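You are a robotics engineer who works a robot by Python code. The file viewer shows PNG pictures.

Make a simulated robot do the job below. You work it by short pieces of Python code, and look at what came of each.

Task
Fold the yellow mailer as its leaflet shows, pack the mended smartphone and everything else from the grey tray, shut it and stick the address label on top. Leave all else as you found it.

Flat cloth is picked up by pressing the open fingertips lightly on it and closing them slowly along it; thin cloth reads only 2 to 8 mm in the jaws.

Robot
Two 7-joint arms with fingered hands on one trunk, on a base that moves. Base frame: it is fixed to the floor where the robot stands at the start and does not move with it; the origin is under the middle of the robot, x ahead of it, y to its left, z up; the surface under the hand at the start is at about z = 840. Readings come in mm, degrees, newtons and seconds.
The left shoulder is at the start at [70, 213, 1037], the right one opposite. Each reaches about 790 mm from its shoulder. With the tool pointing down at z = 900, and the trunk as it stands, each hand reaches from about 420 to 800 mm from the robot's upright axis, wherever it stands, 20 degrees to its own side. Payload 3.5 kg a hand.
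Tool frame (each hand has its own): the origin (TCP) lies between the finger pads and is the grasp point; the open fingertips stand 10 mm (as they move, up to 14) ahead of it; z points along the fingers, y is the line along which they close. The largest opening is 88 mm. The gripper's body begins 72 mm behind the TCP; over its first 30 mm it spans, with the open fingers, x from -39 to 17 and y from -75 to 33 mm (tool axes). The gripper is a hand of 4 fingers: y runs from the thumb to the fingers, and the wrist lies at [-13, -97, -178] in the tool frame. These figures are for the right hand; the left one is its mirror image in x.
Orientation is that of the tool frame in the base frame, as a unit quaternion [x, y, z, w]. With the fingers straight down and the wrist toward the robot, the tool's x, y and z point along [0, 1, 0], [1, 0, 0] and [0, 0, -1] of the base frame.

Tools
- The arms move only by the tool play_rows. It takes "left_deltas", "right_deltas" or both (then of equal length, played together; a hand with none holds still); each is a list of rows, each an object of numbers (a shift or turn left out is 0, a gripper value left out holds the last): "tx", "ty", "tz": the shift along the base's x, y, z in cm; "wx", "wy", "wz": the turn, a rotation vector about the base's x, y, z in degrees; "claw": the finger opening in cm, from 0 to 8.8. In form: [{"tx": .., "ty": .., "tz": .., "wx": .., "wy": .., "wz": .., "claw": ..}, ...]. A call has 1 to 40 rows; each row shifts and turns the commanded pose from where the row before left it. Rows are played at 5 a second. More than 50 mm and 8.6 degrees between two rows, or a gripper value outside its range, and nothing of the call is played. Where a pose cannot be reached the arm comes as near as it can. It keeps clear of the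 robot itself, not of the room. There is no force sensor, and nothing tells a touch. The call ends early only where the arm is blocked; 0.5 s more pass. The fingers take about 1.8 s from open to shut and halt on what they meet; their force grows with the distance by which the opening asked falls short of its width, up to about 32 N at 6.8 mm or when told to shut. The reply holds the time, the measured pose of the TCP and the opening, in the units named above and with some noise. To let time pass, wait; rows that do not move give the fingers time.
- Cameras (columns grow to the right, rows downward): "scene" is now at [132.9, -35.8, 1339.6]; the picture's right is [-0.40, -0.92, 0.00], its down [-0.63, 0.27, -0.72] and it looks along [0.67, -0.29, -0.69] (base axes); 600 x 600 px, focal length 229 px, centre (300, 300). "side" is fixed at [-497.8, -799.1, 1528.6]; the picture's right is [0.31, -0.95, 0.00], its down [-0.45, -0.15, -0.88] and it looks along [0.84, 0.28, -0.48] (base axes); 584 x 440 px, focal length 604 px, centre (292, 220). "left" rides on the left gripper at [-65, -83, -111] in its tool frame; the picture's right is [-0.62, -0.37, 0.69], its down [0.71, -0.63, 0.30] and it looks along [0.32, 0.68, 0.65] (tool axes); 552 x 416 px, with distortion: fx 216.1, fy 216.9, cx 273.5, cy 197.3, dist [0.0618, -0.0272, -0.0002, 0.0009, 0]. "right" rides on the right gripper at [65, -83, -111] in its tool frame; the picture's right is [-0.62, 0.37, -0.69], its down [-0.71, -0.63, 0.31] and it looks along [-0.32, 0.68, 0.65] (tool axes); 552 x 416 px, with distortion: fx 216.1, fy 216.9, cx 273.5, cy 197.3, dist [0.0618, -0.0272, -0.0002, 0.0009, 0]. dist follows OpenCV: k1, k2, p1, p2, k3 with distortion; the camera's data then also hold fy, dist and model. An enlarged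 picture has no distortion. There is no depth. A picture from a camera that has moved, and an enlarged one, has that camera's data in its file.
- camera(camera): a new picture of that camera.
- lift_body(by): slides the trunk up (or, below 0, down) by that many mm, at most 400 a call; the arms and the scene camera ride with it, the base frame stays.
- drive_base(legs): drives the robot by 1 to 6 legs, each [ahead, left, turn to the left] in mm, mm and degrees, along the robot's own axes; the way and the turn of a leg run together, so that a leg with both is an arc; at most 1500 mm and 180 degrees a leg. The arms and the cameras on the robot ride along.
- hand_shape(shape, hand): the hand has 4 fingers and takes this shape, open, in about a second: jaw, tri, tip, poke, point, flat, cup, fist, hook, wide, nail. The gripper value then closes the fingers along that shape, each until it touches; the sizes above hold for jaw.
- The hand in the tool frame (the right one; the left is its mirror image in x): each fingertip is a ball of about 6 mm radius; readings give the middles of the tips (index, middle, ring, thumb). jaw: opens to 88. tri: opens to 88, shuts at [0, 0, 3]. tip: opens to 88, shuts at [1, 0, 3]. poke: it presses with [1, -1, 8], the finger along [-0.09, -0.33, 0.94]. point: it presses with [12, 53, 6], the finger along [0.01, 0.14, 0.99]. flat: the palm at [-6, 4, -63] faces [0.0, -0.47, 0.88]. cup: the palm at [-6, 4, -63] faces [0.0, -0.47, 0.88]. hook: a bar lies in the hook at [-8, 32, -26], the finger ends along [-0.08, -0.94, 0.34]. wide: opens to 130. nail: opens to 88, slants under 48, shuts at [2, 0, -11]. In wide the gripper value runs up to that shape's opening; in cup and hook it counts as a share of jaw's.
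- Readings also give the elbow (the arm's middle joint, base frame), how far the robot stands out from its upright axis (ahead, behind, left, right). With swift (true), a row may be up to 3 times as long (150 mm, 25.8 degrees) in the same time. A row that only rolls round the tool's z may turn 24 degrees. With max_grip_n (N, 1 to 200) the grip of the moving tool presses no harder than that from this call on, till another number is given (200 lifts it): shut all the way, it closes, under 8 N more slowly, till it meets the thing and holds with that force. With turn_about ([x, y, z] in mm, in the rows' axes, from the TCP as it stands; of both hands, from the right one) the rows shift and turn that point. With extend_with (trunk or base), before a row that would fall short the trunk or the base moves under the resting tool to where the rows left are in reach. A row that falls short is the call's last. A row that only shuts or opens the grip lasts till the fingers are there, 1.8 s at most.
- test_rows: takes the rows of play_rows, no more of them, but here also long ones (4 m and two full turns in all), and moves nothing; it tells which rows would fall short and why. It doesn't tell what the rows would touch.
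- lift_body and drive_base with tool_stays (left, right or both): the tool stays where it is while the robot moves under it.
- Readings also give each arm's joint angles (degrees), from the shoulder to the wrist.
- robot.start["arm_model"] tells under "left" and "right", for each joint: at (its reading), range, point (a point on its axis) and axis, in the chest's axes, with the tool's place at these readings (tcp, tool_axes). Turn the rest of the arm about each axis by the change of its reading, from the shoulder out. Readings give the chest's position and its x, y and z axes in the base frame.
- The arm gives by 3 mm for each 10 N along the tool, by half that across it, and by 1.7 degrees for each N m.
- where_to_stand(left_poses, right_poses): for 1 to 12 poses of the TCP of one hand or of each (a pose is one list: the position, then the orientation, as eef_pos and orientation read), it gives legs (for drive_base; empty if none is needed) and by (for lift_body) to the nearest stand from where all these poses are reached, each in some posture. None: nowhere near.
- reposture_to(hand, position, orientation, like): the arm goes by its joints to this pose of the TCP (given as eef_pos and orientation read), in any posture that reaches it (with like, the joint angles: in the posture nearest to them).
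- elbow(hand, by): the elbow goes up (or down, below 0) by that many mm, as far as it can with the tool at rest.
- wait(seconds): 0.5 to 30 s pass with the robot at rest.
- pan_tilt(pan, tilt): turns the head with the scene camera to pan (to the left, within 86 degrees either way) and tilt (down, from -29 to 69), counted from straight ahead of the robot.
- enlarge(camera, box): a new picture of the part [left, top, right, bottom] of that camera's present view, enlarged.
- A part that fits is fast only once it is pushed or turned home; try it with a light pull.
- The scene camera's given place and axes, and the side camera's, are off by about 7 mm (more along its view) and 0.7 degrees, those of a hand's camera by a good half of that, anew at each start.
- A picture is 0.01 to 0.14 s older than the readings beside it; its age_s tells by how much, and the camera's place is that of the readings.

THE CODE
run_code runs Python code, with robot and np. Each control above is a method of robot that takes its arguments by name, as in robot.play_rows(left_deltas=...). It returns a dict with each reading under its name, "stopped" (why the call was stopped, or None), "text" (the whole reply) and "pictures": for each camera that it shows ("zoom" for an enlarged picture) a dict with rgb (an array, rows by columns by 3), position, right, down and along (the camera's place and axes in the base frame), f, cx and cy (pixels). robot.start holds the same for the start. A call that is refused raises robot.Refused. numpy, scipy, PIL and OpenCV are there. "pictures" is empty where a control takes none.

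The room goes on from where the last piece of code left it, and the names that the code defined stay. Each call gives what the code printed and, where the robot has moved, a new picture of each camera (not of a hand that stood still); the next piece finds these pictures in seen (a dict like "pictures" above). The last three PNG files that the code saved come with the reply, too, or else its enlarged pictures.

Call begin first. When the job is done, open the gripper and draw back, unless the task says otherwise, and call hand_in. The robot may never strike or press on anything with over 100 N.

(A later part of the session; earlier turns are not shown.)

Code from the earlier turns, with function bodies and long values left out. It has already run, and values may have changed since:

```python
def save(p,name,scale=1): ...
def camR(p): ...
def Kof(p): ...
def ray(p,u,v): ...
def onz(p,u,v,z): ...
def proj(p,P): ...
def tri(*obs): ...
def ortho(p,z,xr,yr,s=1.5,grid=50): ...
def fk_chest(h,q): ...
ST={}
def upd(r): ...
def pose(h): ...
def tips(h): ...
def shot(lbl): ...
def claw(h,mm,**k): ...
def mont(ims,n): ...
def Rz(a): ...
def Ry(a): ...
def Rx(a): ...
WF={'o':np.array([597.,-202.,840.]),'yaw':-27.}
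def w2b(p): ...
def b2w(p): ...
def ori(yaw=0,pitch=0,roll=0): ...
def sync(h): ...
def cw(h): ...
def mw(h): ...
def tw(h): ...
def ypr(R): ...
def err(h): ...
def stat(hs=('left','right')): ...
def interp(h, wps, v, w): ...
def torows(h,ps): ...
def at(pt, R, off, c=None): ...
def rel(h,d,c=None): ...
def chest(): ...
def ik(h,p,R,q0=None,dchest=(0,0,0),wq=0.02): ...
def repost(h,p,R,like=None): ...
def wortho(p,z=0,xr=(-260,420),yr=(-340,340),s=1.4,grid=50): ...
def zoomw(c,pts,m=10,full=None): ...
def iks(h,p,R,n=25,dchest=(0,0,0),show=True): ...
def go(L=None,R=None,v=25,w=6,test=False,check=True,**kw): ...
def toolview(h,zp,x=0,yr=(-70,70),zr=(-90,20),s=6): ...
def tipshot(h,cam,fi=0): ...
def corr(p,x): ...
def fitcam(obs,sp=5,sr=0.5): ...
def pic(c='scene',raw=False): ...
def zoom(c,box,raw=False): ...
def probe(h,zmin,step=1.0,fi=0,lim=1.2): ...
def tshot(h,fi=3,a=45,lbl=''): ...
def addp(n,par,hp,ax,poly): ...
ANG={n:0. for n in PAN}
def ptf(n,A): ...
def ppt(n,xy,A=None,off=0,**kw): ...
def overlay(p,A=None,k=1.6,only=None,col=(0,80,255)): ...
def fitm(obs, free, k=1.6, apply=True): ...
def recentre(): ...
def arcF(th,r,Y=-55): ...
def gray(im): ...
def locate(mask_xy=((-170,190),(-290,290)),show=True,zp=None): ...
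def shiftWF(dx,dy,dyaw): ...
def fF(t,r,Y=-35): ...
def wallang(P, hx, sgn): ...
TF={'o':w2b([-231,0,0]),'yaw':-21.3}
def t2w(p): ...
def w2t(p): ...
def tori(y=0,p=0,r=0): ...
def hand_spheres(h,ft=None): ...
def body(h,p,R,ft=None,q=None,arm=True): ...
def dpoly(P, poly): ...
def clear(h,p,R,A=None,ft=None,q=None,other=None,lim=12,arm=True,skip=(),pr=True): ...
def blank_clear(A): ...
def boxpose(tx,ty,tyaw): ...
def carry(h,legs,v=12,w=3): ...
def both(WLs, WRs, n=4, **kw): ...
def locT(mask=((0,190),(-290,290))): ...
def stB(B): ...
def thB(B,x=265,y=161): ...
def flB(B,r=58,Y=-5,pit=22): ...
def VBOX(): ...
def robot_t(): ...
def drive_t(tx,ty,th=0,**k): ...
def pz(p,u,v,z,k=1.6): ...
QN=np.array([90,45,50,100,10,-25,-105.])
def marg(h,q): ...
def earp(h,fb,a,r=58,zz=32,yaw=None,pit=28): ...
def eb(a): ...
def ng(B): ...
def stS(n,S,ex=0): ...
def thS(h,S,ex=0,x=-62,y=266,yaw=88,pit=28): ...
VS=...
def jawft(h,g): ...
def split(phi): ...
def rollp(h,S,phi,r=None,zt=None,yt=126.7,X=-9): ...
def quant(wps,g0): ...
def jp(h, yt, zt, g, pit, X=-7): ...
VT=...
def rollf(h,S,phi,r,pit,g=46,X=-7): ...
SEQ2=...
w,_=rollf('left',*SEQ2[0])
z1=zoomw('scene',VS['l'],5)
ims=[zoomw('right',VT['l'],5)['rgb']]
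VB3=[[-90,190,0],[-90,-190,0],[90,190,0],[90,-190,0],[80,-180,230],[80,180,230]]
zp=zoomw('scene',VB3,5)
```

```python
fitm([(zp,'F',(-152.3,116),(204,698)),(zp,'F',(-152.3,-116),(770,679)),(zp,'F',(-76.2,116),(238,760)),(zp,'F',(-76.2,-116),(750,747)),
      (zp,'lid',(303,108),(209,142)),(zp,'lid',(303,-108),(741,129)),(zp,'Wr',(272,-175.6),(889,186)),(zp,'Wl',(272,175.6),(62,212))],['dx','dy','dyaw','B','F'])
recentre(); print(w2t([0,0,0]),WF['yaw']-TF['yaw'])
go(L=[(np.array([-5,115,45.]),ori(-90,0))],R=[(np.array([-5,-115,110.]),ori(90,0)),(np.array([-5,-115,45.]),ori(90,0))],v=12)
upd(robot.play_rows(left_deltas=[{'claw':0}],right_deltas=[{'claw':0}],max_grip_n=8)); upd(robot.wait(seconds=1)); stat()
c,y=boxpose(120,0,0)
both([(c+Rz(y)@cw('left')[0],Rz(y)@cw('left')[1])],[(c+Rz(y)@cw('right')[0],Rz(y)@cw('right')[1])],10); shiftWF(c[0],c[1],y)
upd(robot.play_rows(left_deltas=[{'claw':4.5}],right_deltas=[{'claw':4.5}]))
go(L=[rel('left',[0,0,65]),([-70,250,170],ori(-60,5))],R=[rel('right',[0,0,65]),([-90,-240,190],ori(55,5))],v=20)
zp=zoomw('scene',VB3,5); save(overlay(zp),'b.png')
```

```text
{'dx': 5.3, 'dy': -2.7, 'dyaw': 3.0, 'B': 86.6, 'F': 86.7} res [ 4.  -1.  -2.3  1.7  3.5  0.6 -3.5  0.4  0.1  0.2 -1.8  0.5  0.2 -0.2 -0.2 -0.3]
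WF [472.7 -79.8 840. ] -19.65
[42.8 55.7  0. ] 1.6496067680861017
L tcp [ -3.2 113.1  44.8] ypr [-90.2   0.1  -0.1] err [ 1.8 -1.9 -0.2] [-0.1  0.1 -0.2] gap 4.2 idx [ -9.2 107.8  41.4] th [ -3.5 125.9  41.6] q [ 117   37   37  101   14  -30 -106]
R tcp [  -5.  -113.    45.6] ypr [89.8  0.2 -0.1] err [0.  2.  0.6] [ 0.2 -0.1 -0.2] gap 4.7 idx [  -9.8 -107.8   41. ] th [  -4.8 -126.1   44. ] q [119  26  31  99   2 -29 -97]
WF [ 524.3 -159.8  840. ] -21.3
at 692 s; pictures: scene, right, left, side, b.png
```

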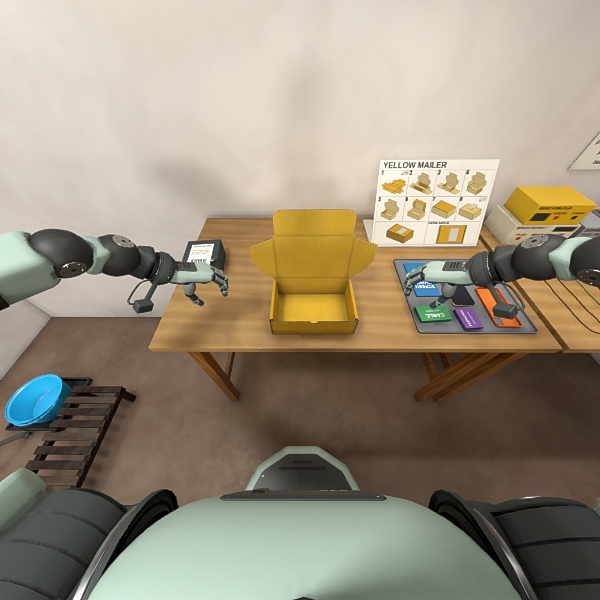

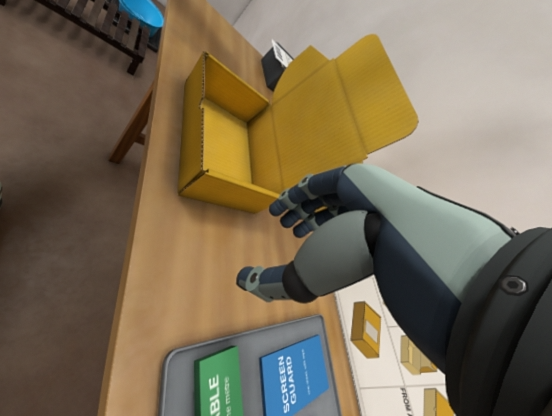

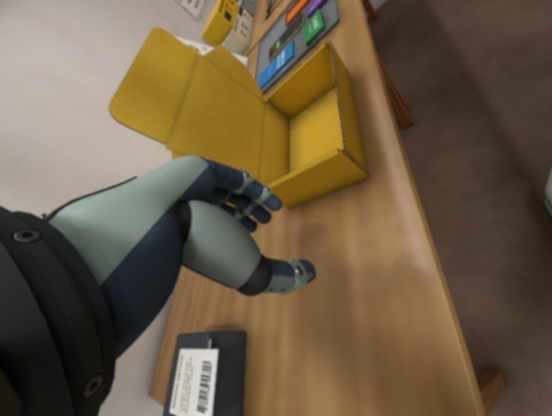

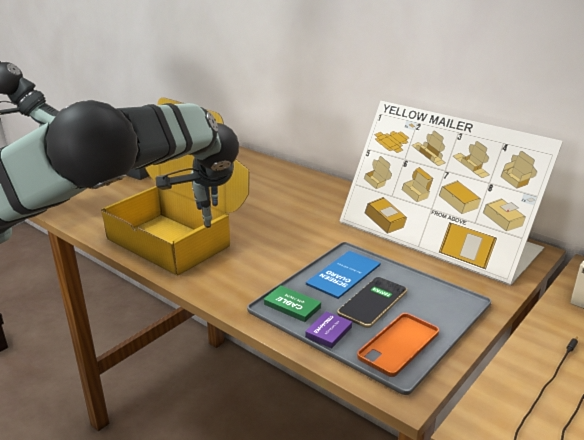

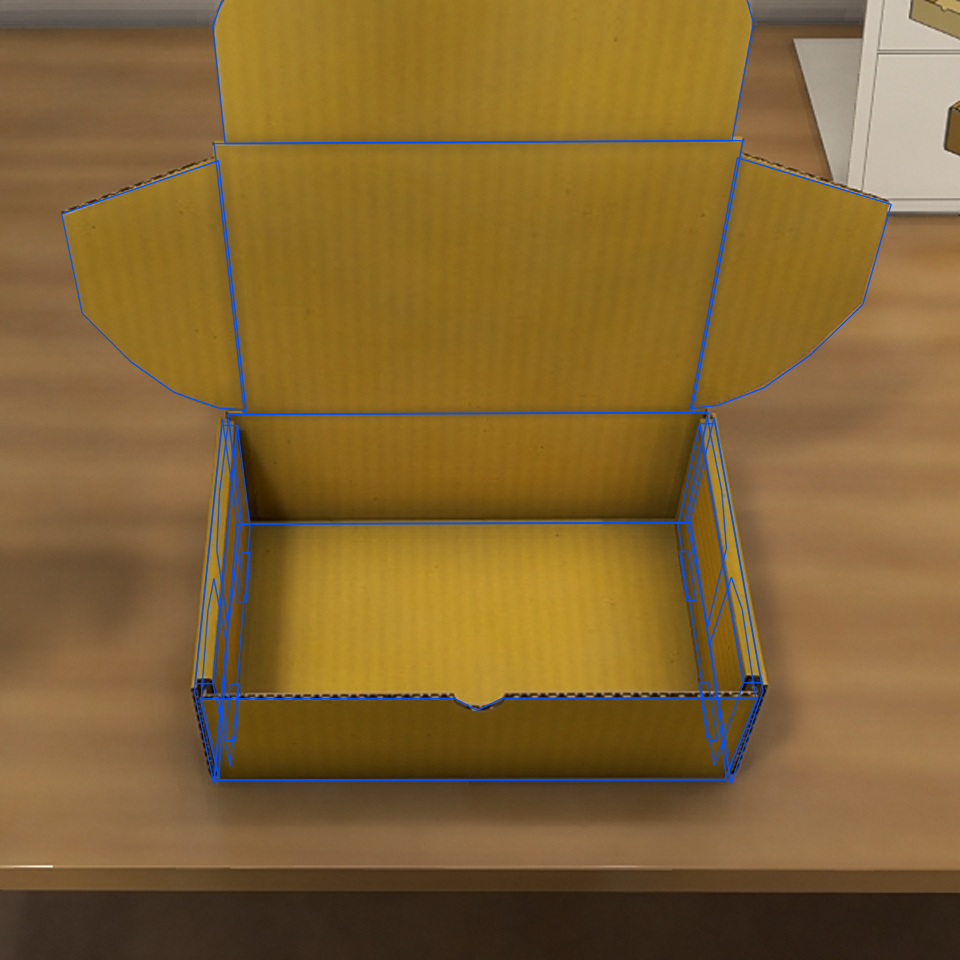

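```python
BOXW=dict(o=WF['o'].copy(),yaw=WF['yaw'])
go(L=[(t2w([-20,330,210]),tori(-55,5))],R=[(t2w([-10,-330,220]),tori(55,5))],v=22)
ZA=zoomw('scene',[t2w(p) for p in([40,-300,0],[40,-690,0],[385,-300,0],[385,-690,0])],3)
drive_t(-415,-400,0)
ZB=zoomw('scene',[t2w(p) for p in([40,-300,0],[40,-690,0],[385,-300,0],[385,-690,0])],3)
def tortho(p,z,xr,yr,s,grid=50):
    sv=dict(WF); WF.update(TF); im=wortho(p,z,xr,yr,s,grid); WF.update(sv); return im
save(ZA,'a.png',1.7); save(ZB,'b.png',1.7)
save(tortho(ZB,10,(30,390),(-690,-300),2.8),'c.png')
```

```text
robot (array([-413.3, -401.5,    0. ]), 0.0)
at 699 s; pictures: scene, right, left, side, a.png, b.png, c.png
```

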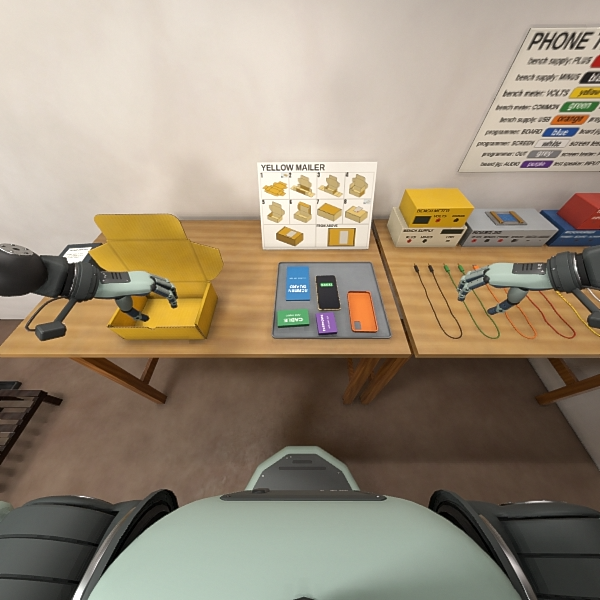

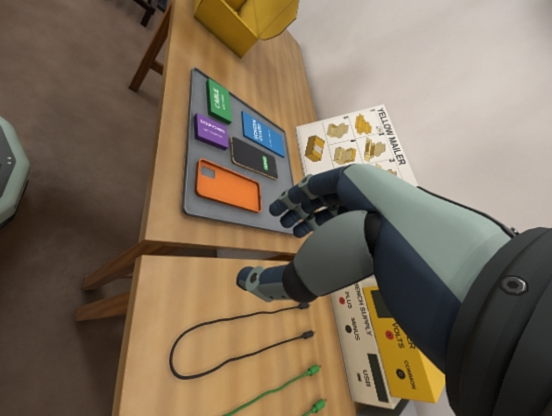

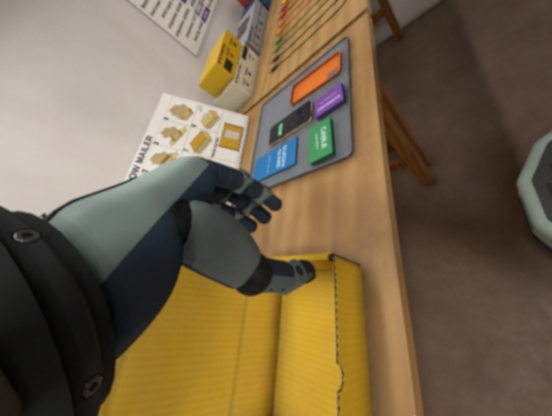

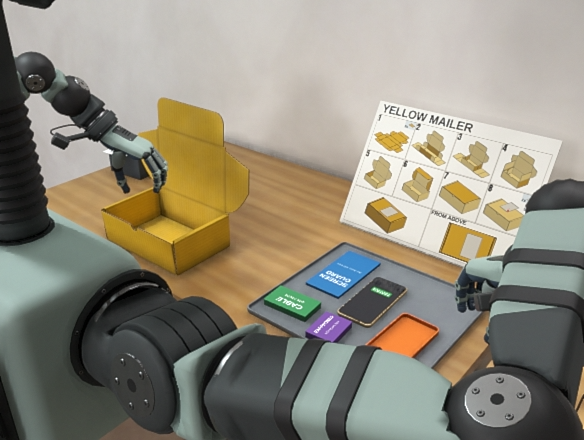

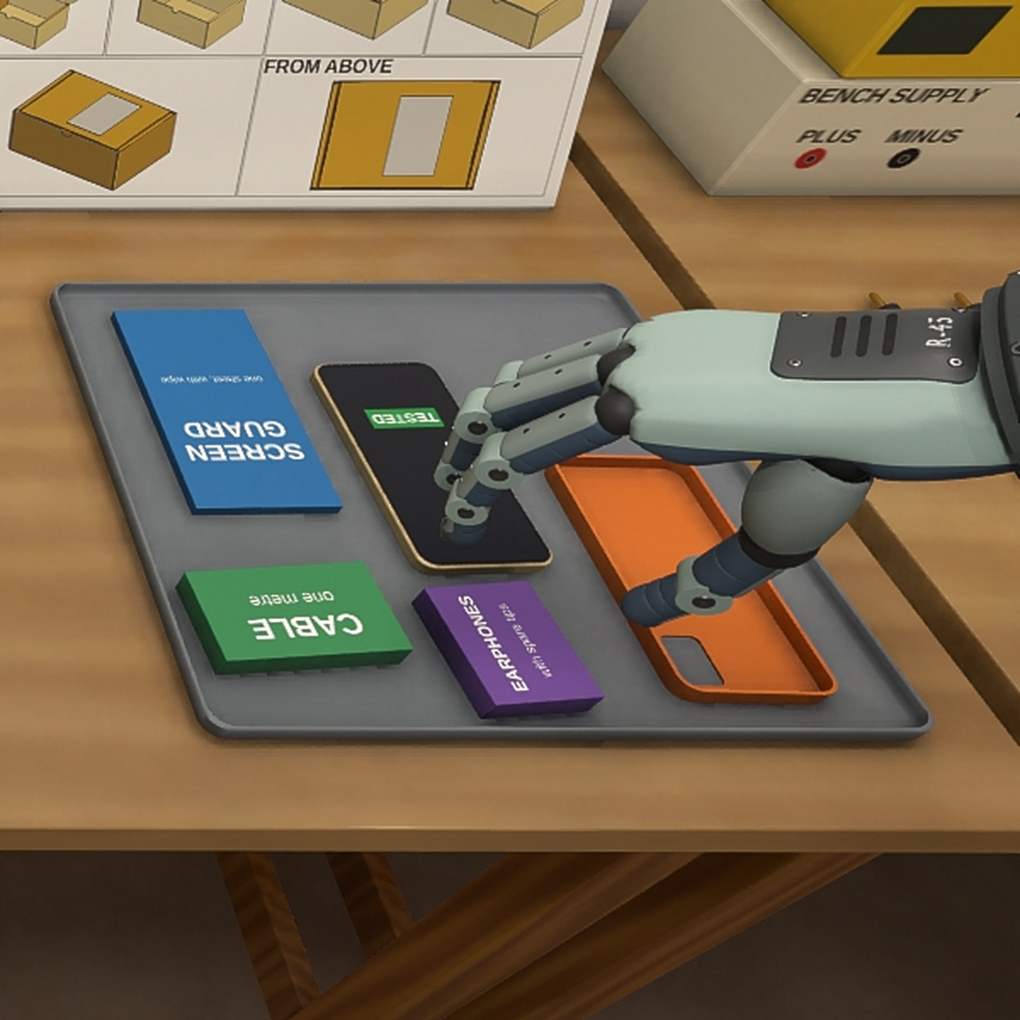

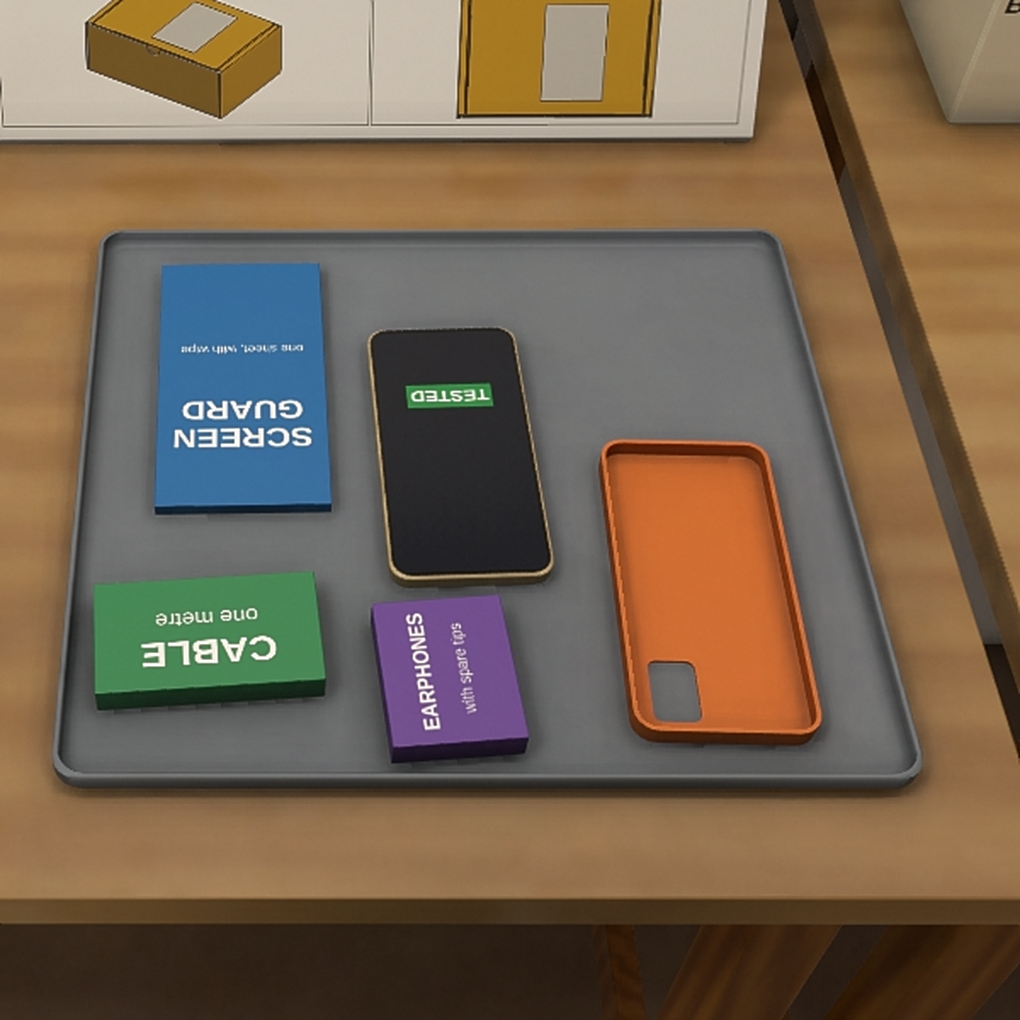

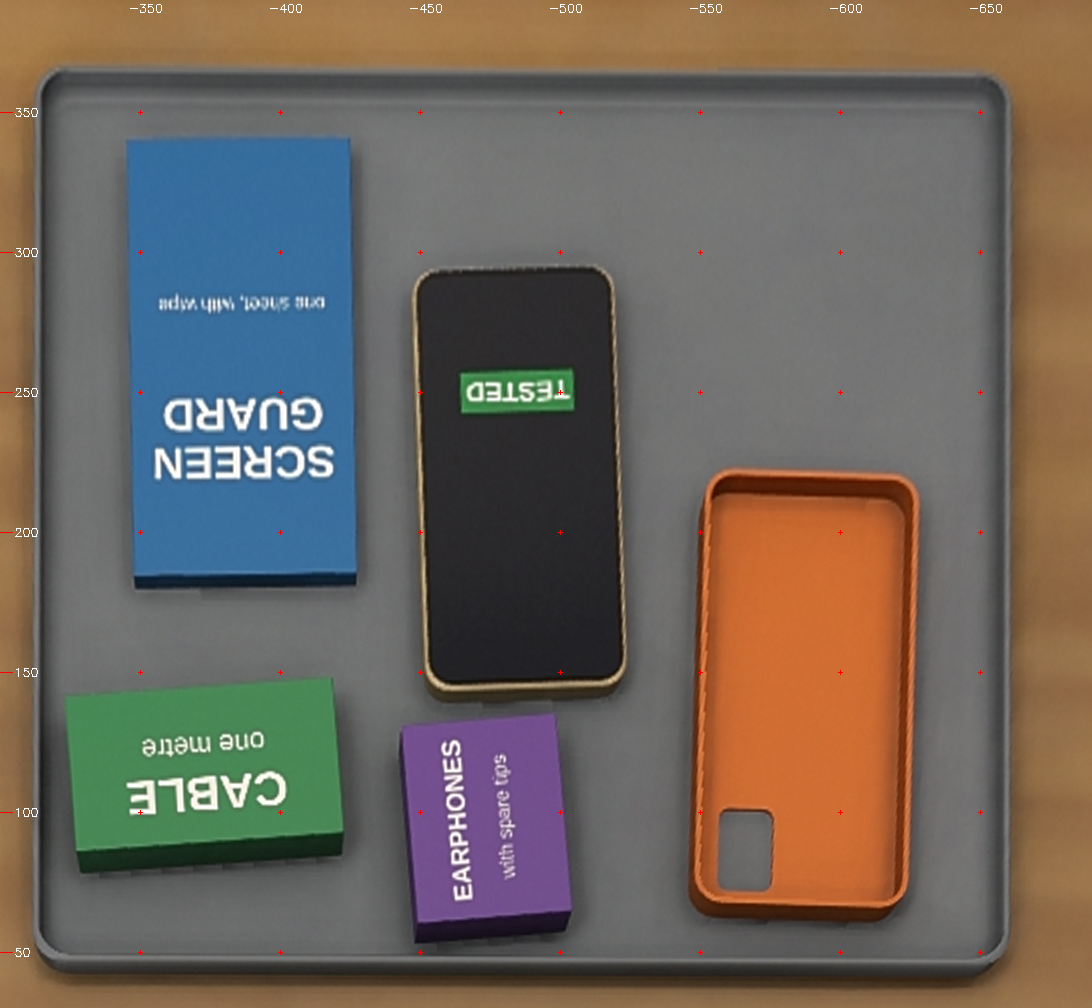

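```python
def b2t(P): return (np.array(P)-TF['o'])@Rz(TF['yaw'])
def tri2(a,b,k=1.7,A=None,B=None):
    X,e=tri((A or ZA,(a[0]+.5)/k-.5,(a[1]+.5)/k-.5),(B or ZB,(b[0]+.5)/k-.5,(b[1]+.5)/k-.5)); return b2t(X),e
for n,prs in {'guard':[((113,311),(162,265)),((246,309),(319,263)),((341,506),(331,504)),((194,508),(155,506)),((194,514),(155,514)),((341,512),(331,512))],
 'cable':[((185,572),(94,584)),((363,562),(314,571)),((412,649),(326,679)),((225,661),(95,695)),((219,675),(97,710)),((405,663),(324,695))],
 'ear':[((424,588),(372,603)),((529,581),(498,594)),((604,697),(529,738)),((491,703),(393,748)),((481,718),(392,763))],
 'tested':[((364,410),(406,386)),((434,407),(491,383)),((372,429),(407,408))],'casehole':[((662,635),(648,661)),((726,684),(701,721))]}.items():
    print(n)
    for a,b in prs: print('  ',*tri2(a,b))
```

```text
guard
   [ 341.2 -345.     8. ] [0.6, 0.6]
   [ 340.4 -424.9    9.7] [0.5, 0.5]
   [ 187.9 -427.3    6.1] [0.3, 0.3]
   [ 187.1 -347.7    5.9] [0.4, 0.4]
   [ 184.4 -347.6    3.8] [0.3, 0.3]
   [ 185.2 -427.3    4. ] [0.1, 0.1]
cable
   [ 137.1 -324.    15.2] [0.6, 0.6]
   [ 144.3 -418.7   14. ] [0.7, 0.7]
   [  90.4 -422.7   13.2] [0.3, 0.3]
   [  82.9 -327.8   13.8] [0.1, 0.1]
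   [  81.  -327.9    4.5] [0.4, 0.4]
   [  87.3 -422.     5.4] [0.4, 0.4]
ear
   [ 127.3 -443.1   14.3] [0.6, 0.6]
   [ 130.4 -496.8   16.1] [0.7, 0.7]
   [  62.4 -503.6   13.1] [0.2, 0.2]
   [  59.4 -448.9   11.8] [0.3, 0.3]
   [  57.7 -449.     1.4] [0.2, 0.2]
tested
   [ 256.7 -464.7    9. ] [0.5, 0.5]
   [ 258.7 -505.3    8.9] [0.3, 0.3]
   [ 243.2 -464.5    8. ] [0.7, 0.7]
casehole
   [ 104.6 -559.     3.9] [0.2, 0.2]
   [  76.5 -577.     2.2] [0.2, 0.2]
at 699 s; pictures: none, as the robot has not moved
```

```python
go(L=[(t2w([-60,20,230]),tori(-50,5))],R=[(t2w([-40,-640,230]),tori(55,5))],v=22)
drive_t(-335,-150,0); upd(robot.pan_tilt(pan=-8,tilt=55))
ITEM={'guard':((263,-386.3),0.9,79.5,7.7),'phone':((218.5,-485.5),2.0,71,10.5),'case':((143,-587.8),-1.7,75,12.5),'cable':((113.5,-373),4.0,54.5,16.5),'ear':((95,-473),4.3,54.5,15)}
for n,(c,yw,wd,top) in ITEM.items():
    R=tori(yw+(0 if n=='cable' else 90),0); q,e,_=ik('right',t2w([c[0],c[1],10]),R,QN,wq=0.03); q2,e2,_=ik('right',t2w([c[0],c[1],120]),R,QN,wq=0.03); print(n,round(e),round(e2),np.round(q),round(marg('right',q)))
for z in (15,130):
    q,e,_=ik('right',np.array([5,0,z]),ori(0,0),QN,wq=0.03); print('place',round(e),np.round(q))
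stat()
upd(robot.hand_shape(shape='wide',hand='right')); claw('right',92,max_grip_n=15); upd(robot.wait(seconds=1)); print(ST['right_finger_gap'],ST['right_fingertips'])
```

```text
robot (array([-337.8, -146.3,    0. ]), -0.1999999999999993)
guard 0 0 [  94.   25.   35.   41.    5.  -67. -113.] 39
phone 0 0 [  98.   36.   29.   47.    3.  -71. -121.] 44
case 0 0 [ 107.   50.   17.   57.    4.  -71. -130.] 42
cable 0 0 [107.  56.  50. 126.  43.  38. -38.] 18
ear 0 0 [ 120.   55.   22.   90.   23.  -48. -139.] 33
place 0 [ 91. -21.  76.  72.  78.  31.   4.]
place 0 [116. -21.  75.  79.  77.   8.  10.]
L tcp [-101.   272.8  231.7] ypr [-50.4   5.   -0.1] err [0. 0. 0.] [0. 0. 0.] gap 43.4 idx [-86.3 247.8 231.8] th [-119.5  294.7  226.9] q [  73   98  138  103   85  -36 -122]
R tcp [ -79.8 -385.7  228.8] ypr [54.6  5.   0.1] err [-0.1 -0.  -0.1] [0. 0. 0.] gap 45.4 idx [ -67.2 -360.3  228.6] th [ -96.8 -410.1  223. ] q [150  82  60 130  62 -26 -82]
91.9 [[4.4, 51.9, 1.7], [-9.2, 51.7, 2.4], [-23.6, 53.2, -0.9], [-0.6, -53.5, 0.2]]
at 711 s; pictures: scene, right, left, side
```

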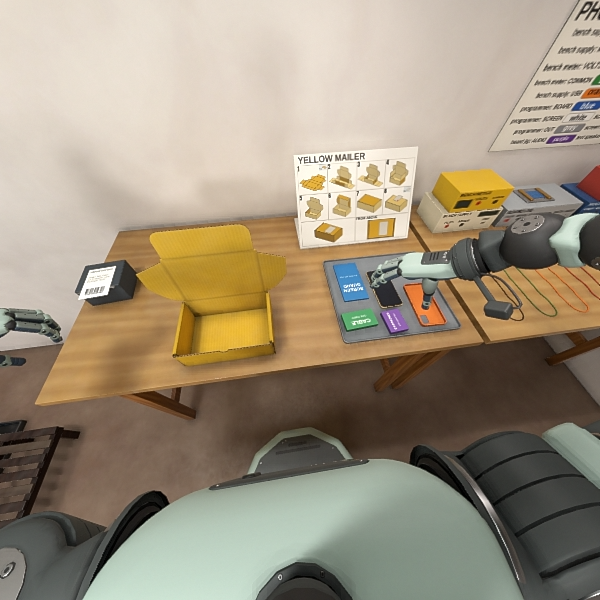

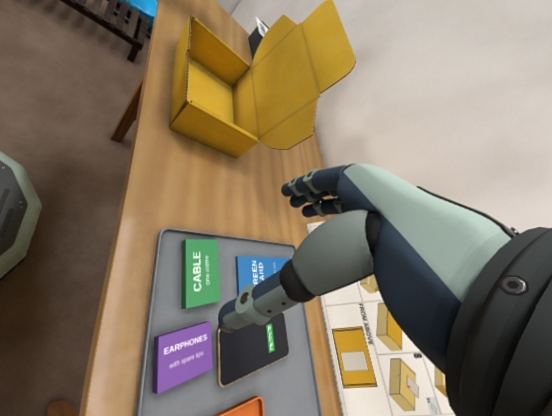

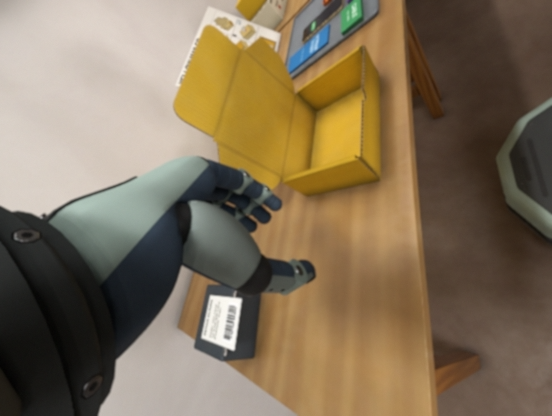

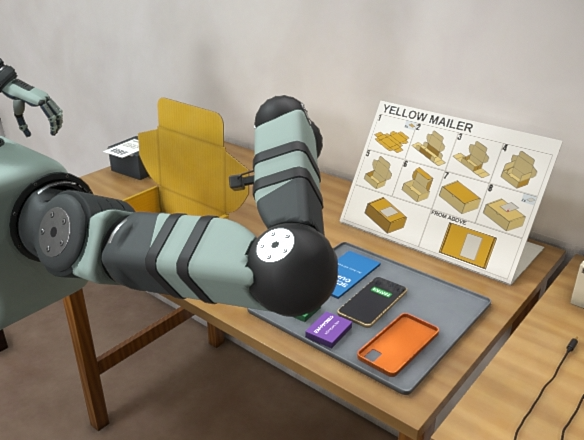

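```python
def grasp_pose(n,z,dyaw=90,pit=1,roll=0,xo=-3):
    c,yw,wd,top=ITEM[n]; return at(t2w([c[0],c[1],z]),tori(yw+dyaw,pit,roll),[xo,0,0])
print(tori(91,0,3)@np.array([-23,0,0]))
g=grasp_pose('guard',45,roll=-2); print((g[1]@np.array([-23,0,0]))[2])
go(R=[(t2w([150,-400,170]),tori(85,3)),grasp_pose('guard',100,roll=0)],v=25)
roll=2 if (tori(91,0,2)@np.array([-23,0,0]))[2]<0 else -2
go(R=[grasp_pose('guard',22,roll=roll)],v=15); upd(robot.wait(seconds=0.5)); print(w2t(tw('right')))
def VI(n,m=70): c=ITEM[n][0]; return [t2w([c[0]+a,c[1]+b,0]) for a in(-m,m) for b in(-m,m)]+[t2w([c[0],c[1],60])]
save(zoomw('scene',VI('guard'),2),'a.png',1.4); save(zoomw('right',VI('guard'),2),'b.png',1.4)
```

```text
[23.   0.4 -1.2]
0.8025661708226144
[[ 254.3 -336.3   22.5]
 [ 267.9 -336.3   21.4]
 [ 282.4 -334.5   24.2]
 [ 261.4 -441.6   22.1]]
at 717 s; pictures: scene, right, side, a.png, b.png
```

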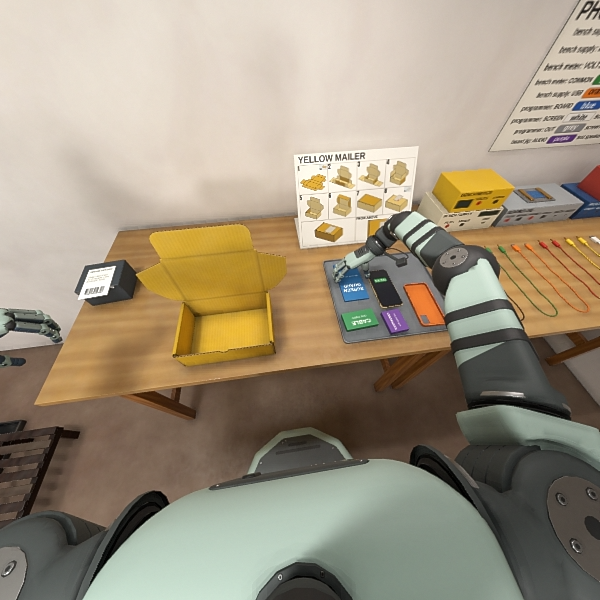

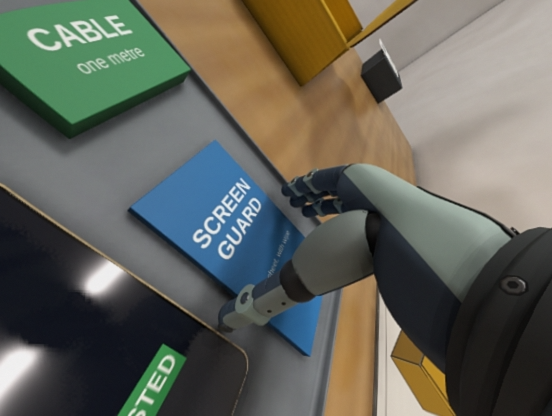

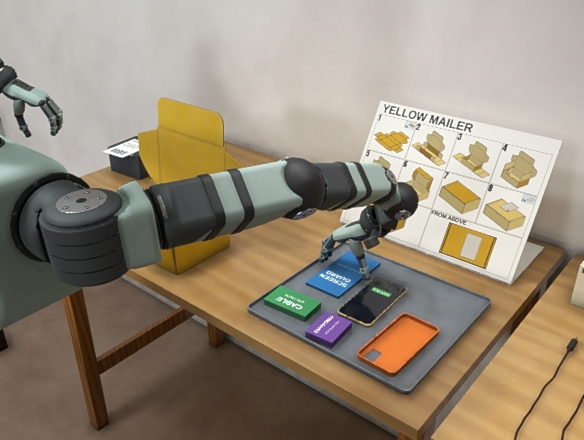

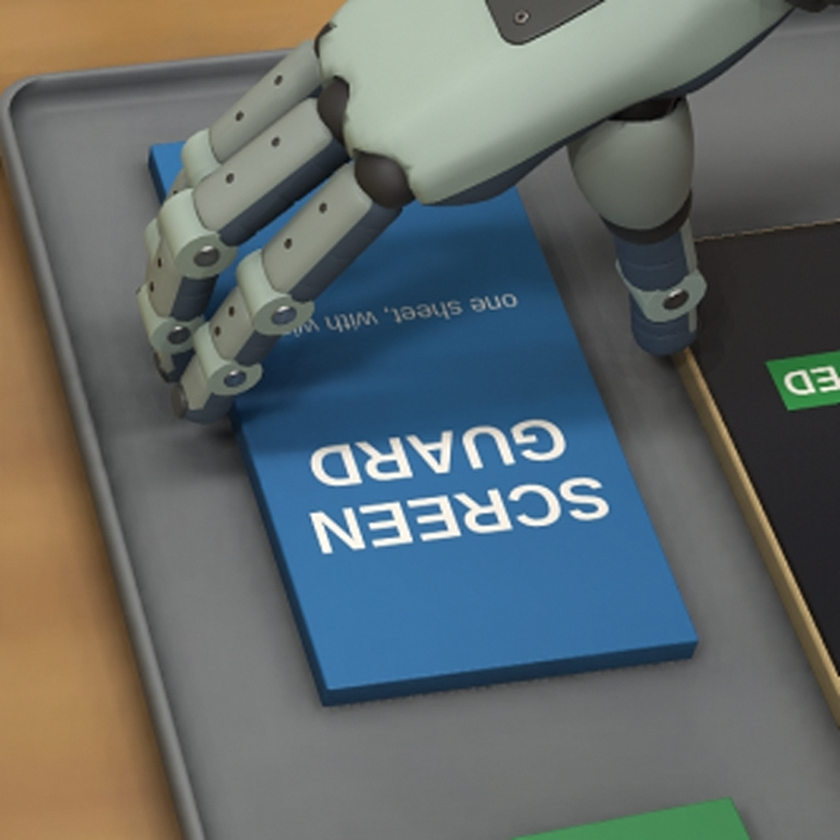

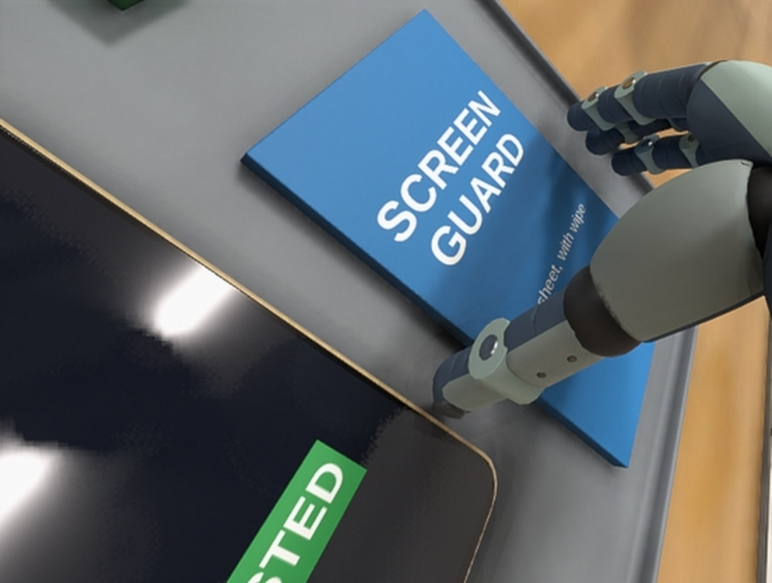

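```python
stat()
print(ITEM, ANG, roll)
```

```text
L tcp [-100.8  272.8  231. ] ypr [-50.4   5.   -0.1] err [ 0.1 -0.1 -0.7] [0. 0. 0.] gap 43.4 idx [-86.2 247.7 231.1] th [-119.4  294.7  226.2] q [  72   98  138  103   84  -36 -122]
R tcp [ 139.8 -388.2   23.2] ypr [91.1  1.   1.8] err [-0.2 -1.8  1.1] [-0.  -0.2  0.2] gap 91.9 idx [ 134.3 -336.3   22.5] th [ 141.4 -441.6   22.1] q [  93   23   42   36   24  -71 -128]
{'guard': ((263, -386.3), 0.9, 79.5, 7.7), 'phone': ((218.5, -485.5), 2.0, 71, 10.5), 'case': ((143, -587.8), -1.7, 75, 12.5), 'cable': ((113.5, -373), 4.0, 54.5, 16.5), 'ear': ((95, -473), 4.3, 54.5, 15)} {'bot': 0.0, 'F': np.float64(86.7307250671908), 'B': np.float64(86.56907711288372), 'lid': np.float64(-0.8460186014482697), 'T': np.float64(-0.05977360284370816), 'Fel': 89, 'Bel': 89, 'Wl': np.float64(3.2106366254288576), 'Sl': 90, 'Pl': 90, 'Il': 90, 'Fer': 89, 'Ber': 89, 'Wr': 0.0, 'Sr': 90, 'Pr': 90, 'Ir': 90, 'dx': 0.0, 'dy': 0.0, 'dyaw': 0.0} 2
at 717 s; pictures: none, as the robot has not moved
```

```python
p,R=grasp_pose('guard',16,roll=2)
p=p+[0,2.5,0]
go(R=[(p+[0,0,6],R),(p,R)],v=4)
stat(('right',)); print(w2t(tw('right')).round(1))
z1=zoomw('scene',VI('guard',110)); save(z1,'a.png')
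save(mont([tshot('right',3,50),tshot('right',1,50)],2),'b.png')
```

```text
R tcp [ 139.8 -385.6   18.7] ypr [91.1  1.   1.8] err [-0.2 -1.8  2.6] [-0.  -0.2  0.2] gap 91.9 idx [ 134.3 -333.8   18. ] th [ 141.4 -439.1   17.6] q [  93   23   43   36   24  -71 -128]
[[ 254.3 -333.8   18. ]
 [ 267.9 -333.7   16.9]
 [ 282.3 -332.    19.7]
 [ 261.4 -439.1   17.6]]
at 717 s; pictures: scene, right, side, a.png, b.png
```

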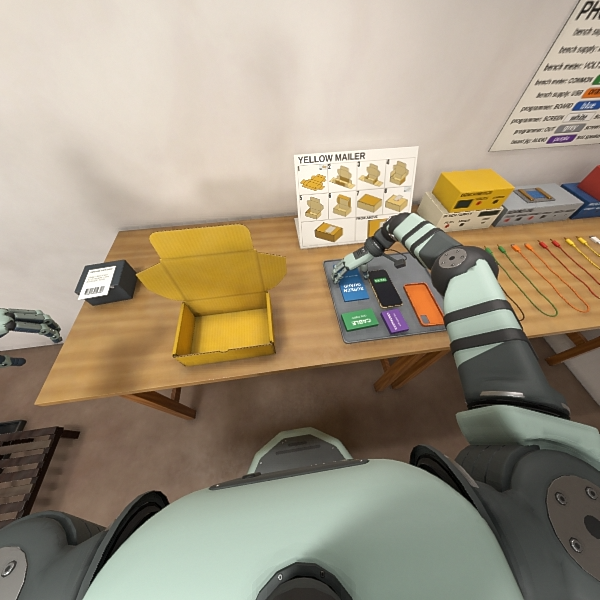

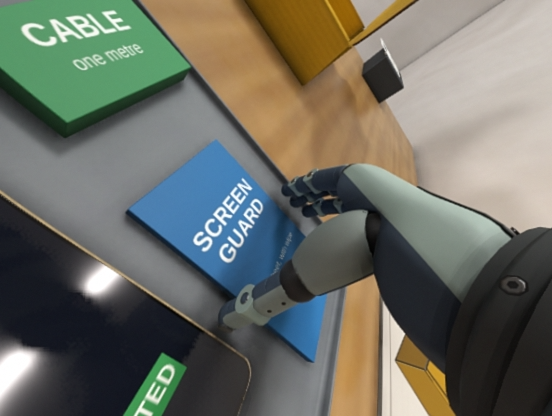

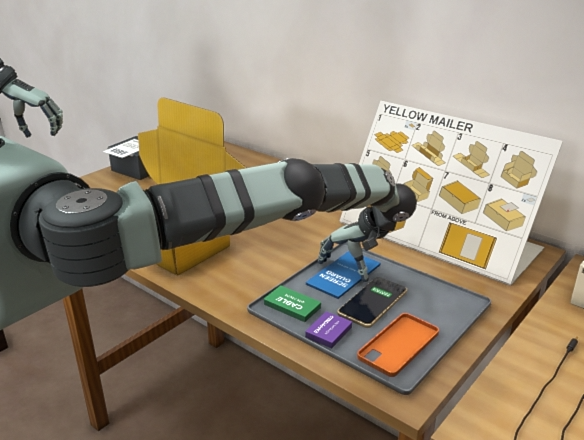

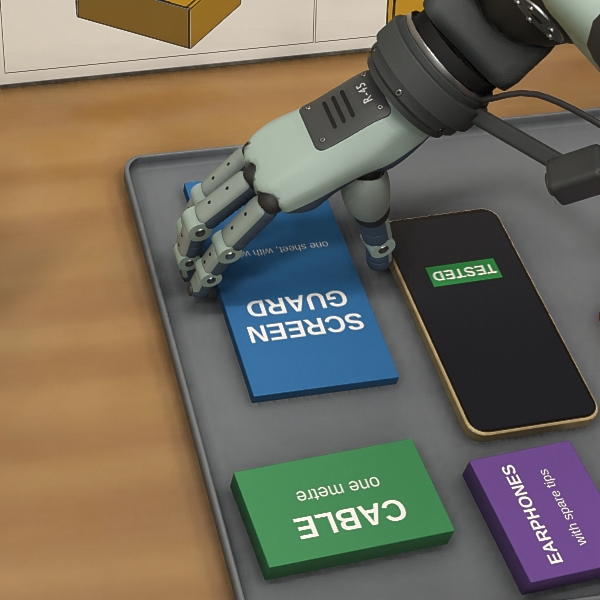

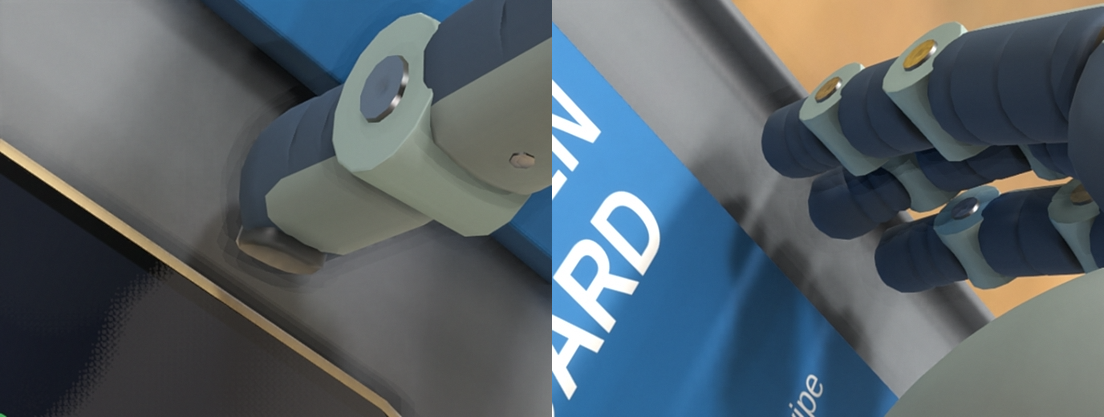

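```python
for i in range(5):
    go(R=[rel('right',[0,0,-2])],check=False)
    print(cw('right')[0].round(1), err('right')[0].round(1), w2t(tw('right'))[:,2].round(1), w2t(tw('right'))[:,1].round(1))
    if w2t(tw('right'))[:,2].min()<8.8: break
save(mont([tshot('right',3,50),tshot('right',1,50)],2),'b.png')
```

```text
[ 140.  -383.8   14.1] [-0.7 -1.2  2.1] [15.5 14.4 17.3 15.1] [-333.2 -333.1 -331.3 -438.5]
[ 140.  -383.8   12.1] [ 0.3 -1.4  3.4] [14.8 13.7 16.5 14.4] [-333.5 -333.4 -331.6 -438.8]
[ 140.  -383.8   10.1] [-0.  -2.3  1.2] [10.7  9.5 12.4 10.1] [-334.3 -334.3 -332.5 -439.6]
[ 140.  -383.8    8.1] [ 0.  -2.6  2.9] [10.3  9.9 12.   9.9] [-334.7 -333.6 -332.8 -439.9]
[ 140.  -383.8    6.1] [-1.2 -1.4  5.5] [11.2 10.9 13.1 10.1] [-333.4 -332.3 -331.6 -438.7]
at 720 s; pictures: scene, right, side, b.png
```

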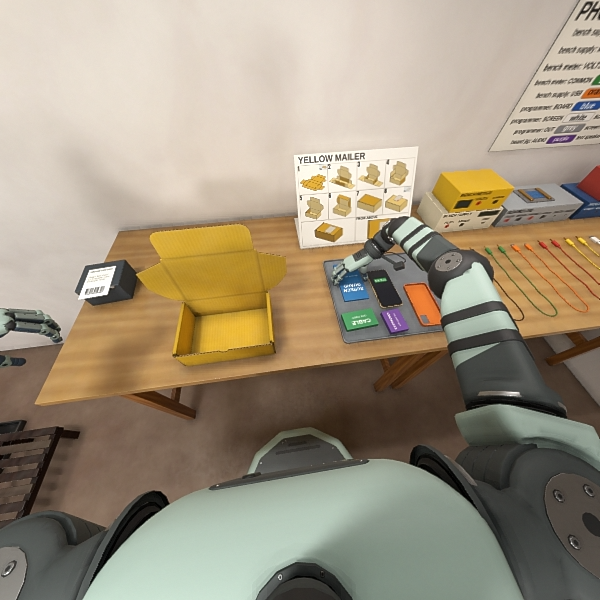

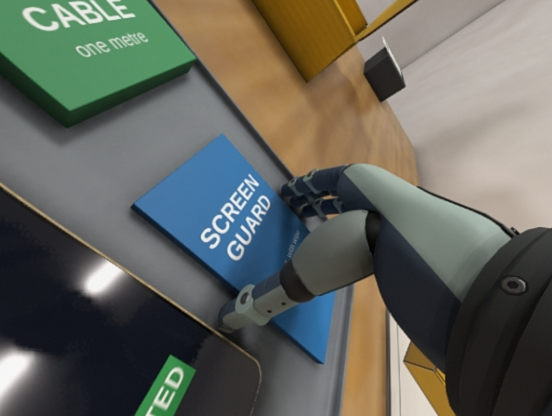

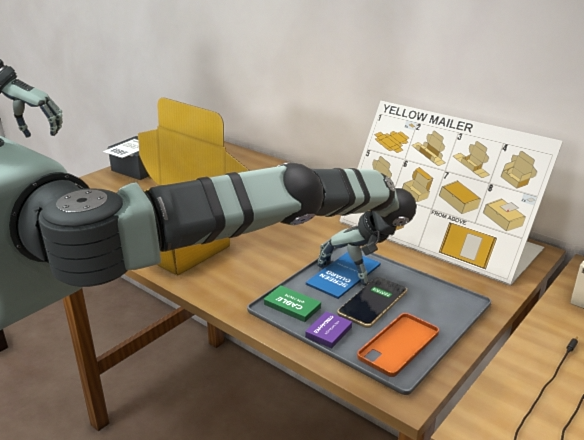

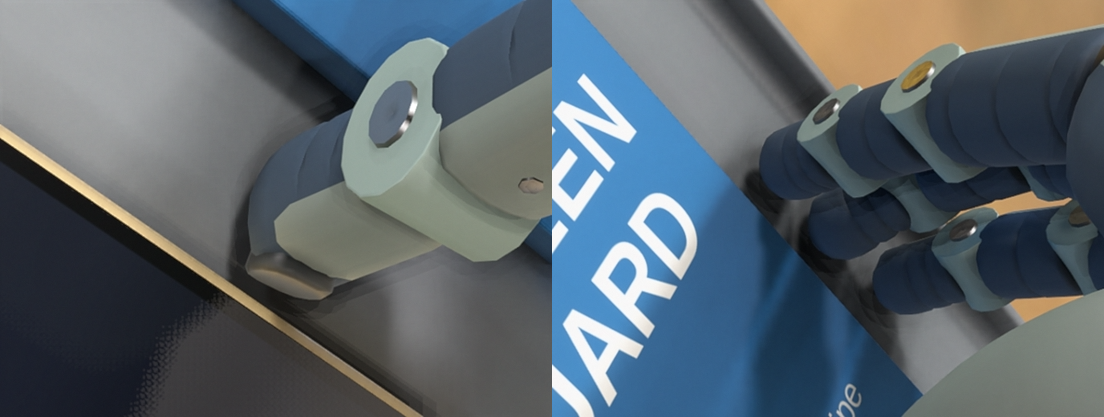

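```python
go(R=[rel('right',[0,0,2])],check=False)
claw('right',70,max_grip_n=10)
upd(robot.wait(seconds=0.6))
stat(('right',)); print(w2t(tw('right')).round(1))
a=mont([tshot('right',3,50),tshot('right',1,50)],2)
go(R=[rel('right',[0,0,14])],v=3,check=False)
stat(('right',)); print(w2t(tw('right')).round(1))
b=mont([tshot('right',3,50),tshot('right',1,50)],2)
save(np.vstack([a,b]),'b.png')
save(zoomw('scene',VI('guard',110)),'a.png')
```

```text
R tcp [ 139.7 -384.6   12.4] ypr [91.2  1.4  1.5] err [-0.3 -0.7  4.3] [ 0.4 -0.5  0.3] gap 75.8 idx [ 133.4 -342.7    8.9] th [ 140.2 -430.3    8.2] q [  91   23   43   35   23  -71 -127]
[[ 253.4 -342.7    8.9]
 [ 267.5 -342.3   10.6]
 [ 281.6 -342.    12.3]
 [ 260.2 -430.3    8.2]]
R tcp [ 138.2 -384.6   23.7] ypr [91.2  1.1  1.8] err [-1.8 -0.8  1.6] [ 0.1 -0.2  0.3] gap 76.8 idx [ 132.3 -343.8   21.6] th [ 139.7 -430.4   21. ] q [  94   24   42   37   24  -71 -127]
[[ 252.3 -343.8   21.6]
 [ 266.1 -343.7   19.8]
 [ 279.5 -344.8   22.9]
 [ 259.7 -430.4   21. ]]
at 723 s; pictures: scene, right, side, b.png, a.png
```

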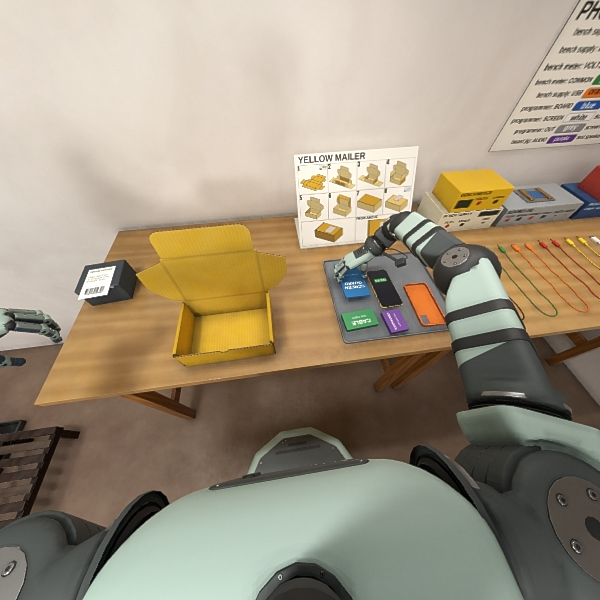

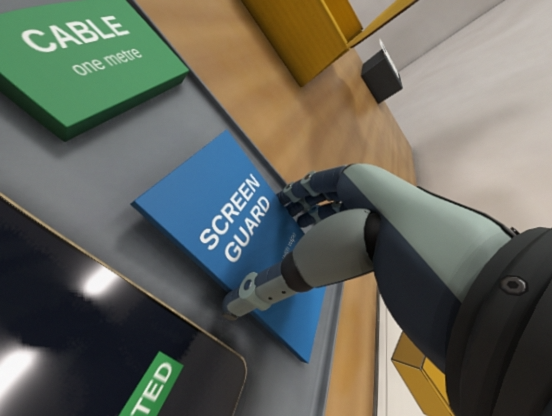

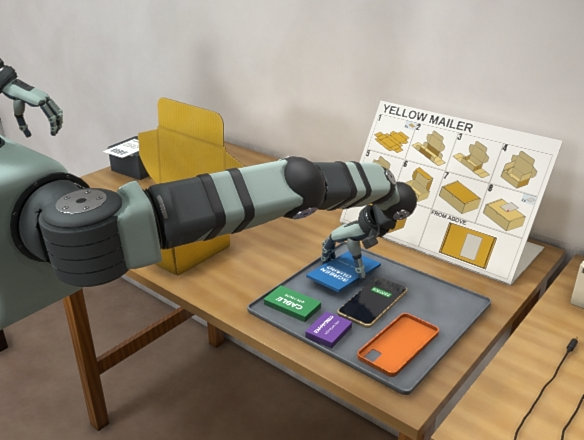

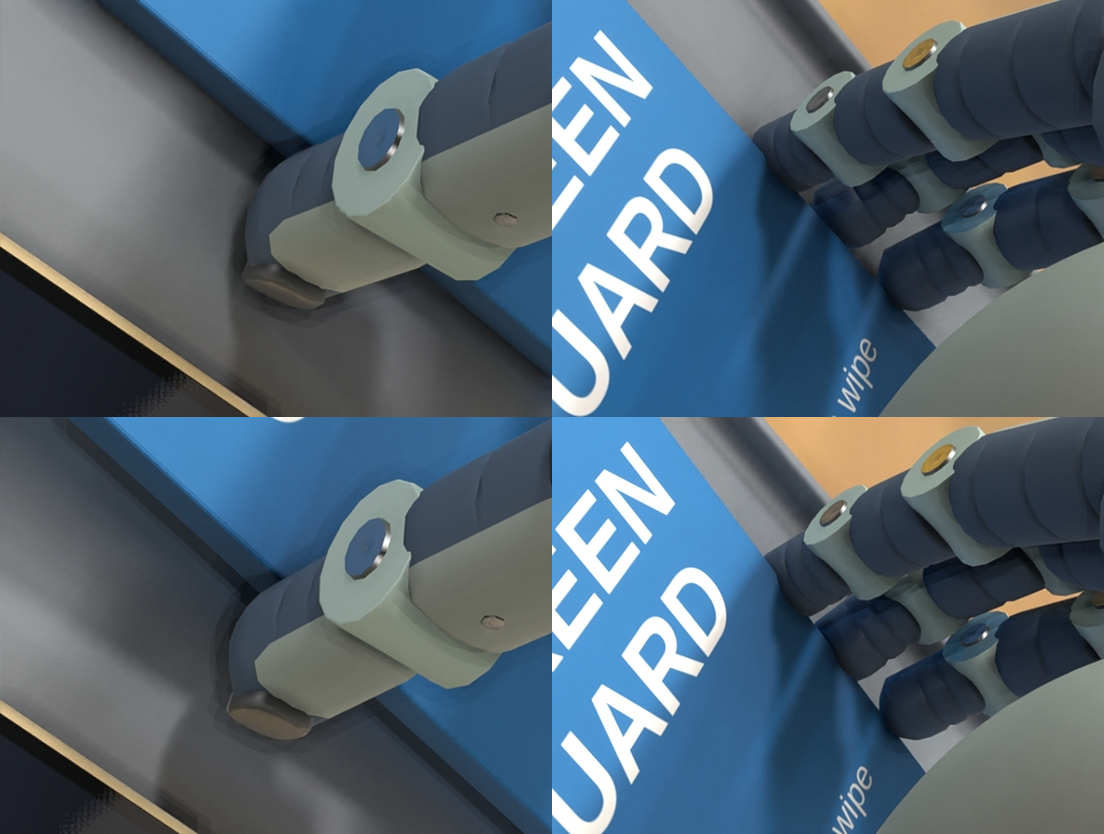

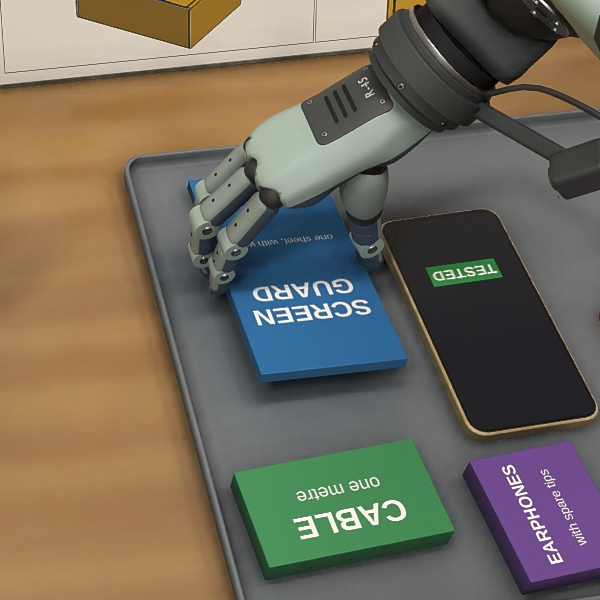

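```python
go(R=[rel('right',[0,0,40])],v=8)
go(R=[(t2w([230,-386,140]),tori(91,1,2))],v=15)
go(R=[(t2w([130,-400,140]),tori(40,1,2))],v=15,w=4)
stat(('right',))
save(zoomw('scene',[tw('right').mean(0)+np.array([a,b,0]) for a in(-110,110) for b in(-110,110)]),'a.png')
```

```text
R tcp [   8.  -402.1  142. ] ypr [40.3  1.3  2.2] err [-2.  -2.1  2. ] [ 0.3 -0.1  0.3] gap 74.4 idx [  35.9 -371.8  140.1] th [ -28.4 -432.9  139.3] q [125  71  59 116  49  -9 -81]
at 730 s; pictures: scene, right, side, a.png
```

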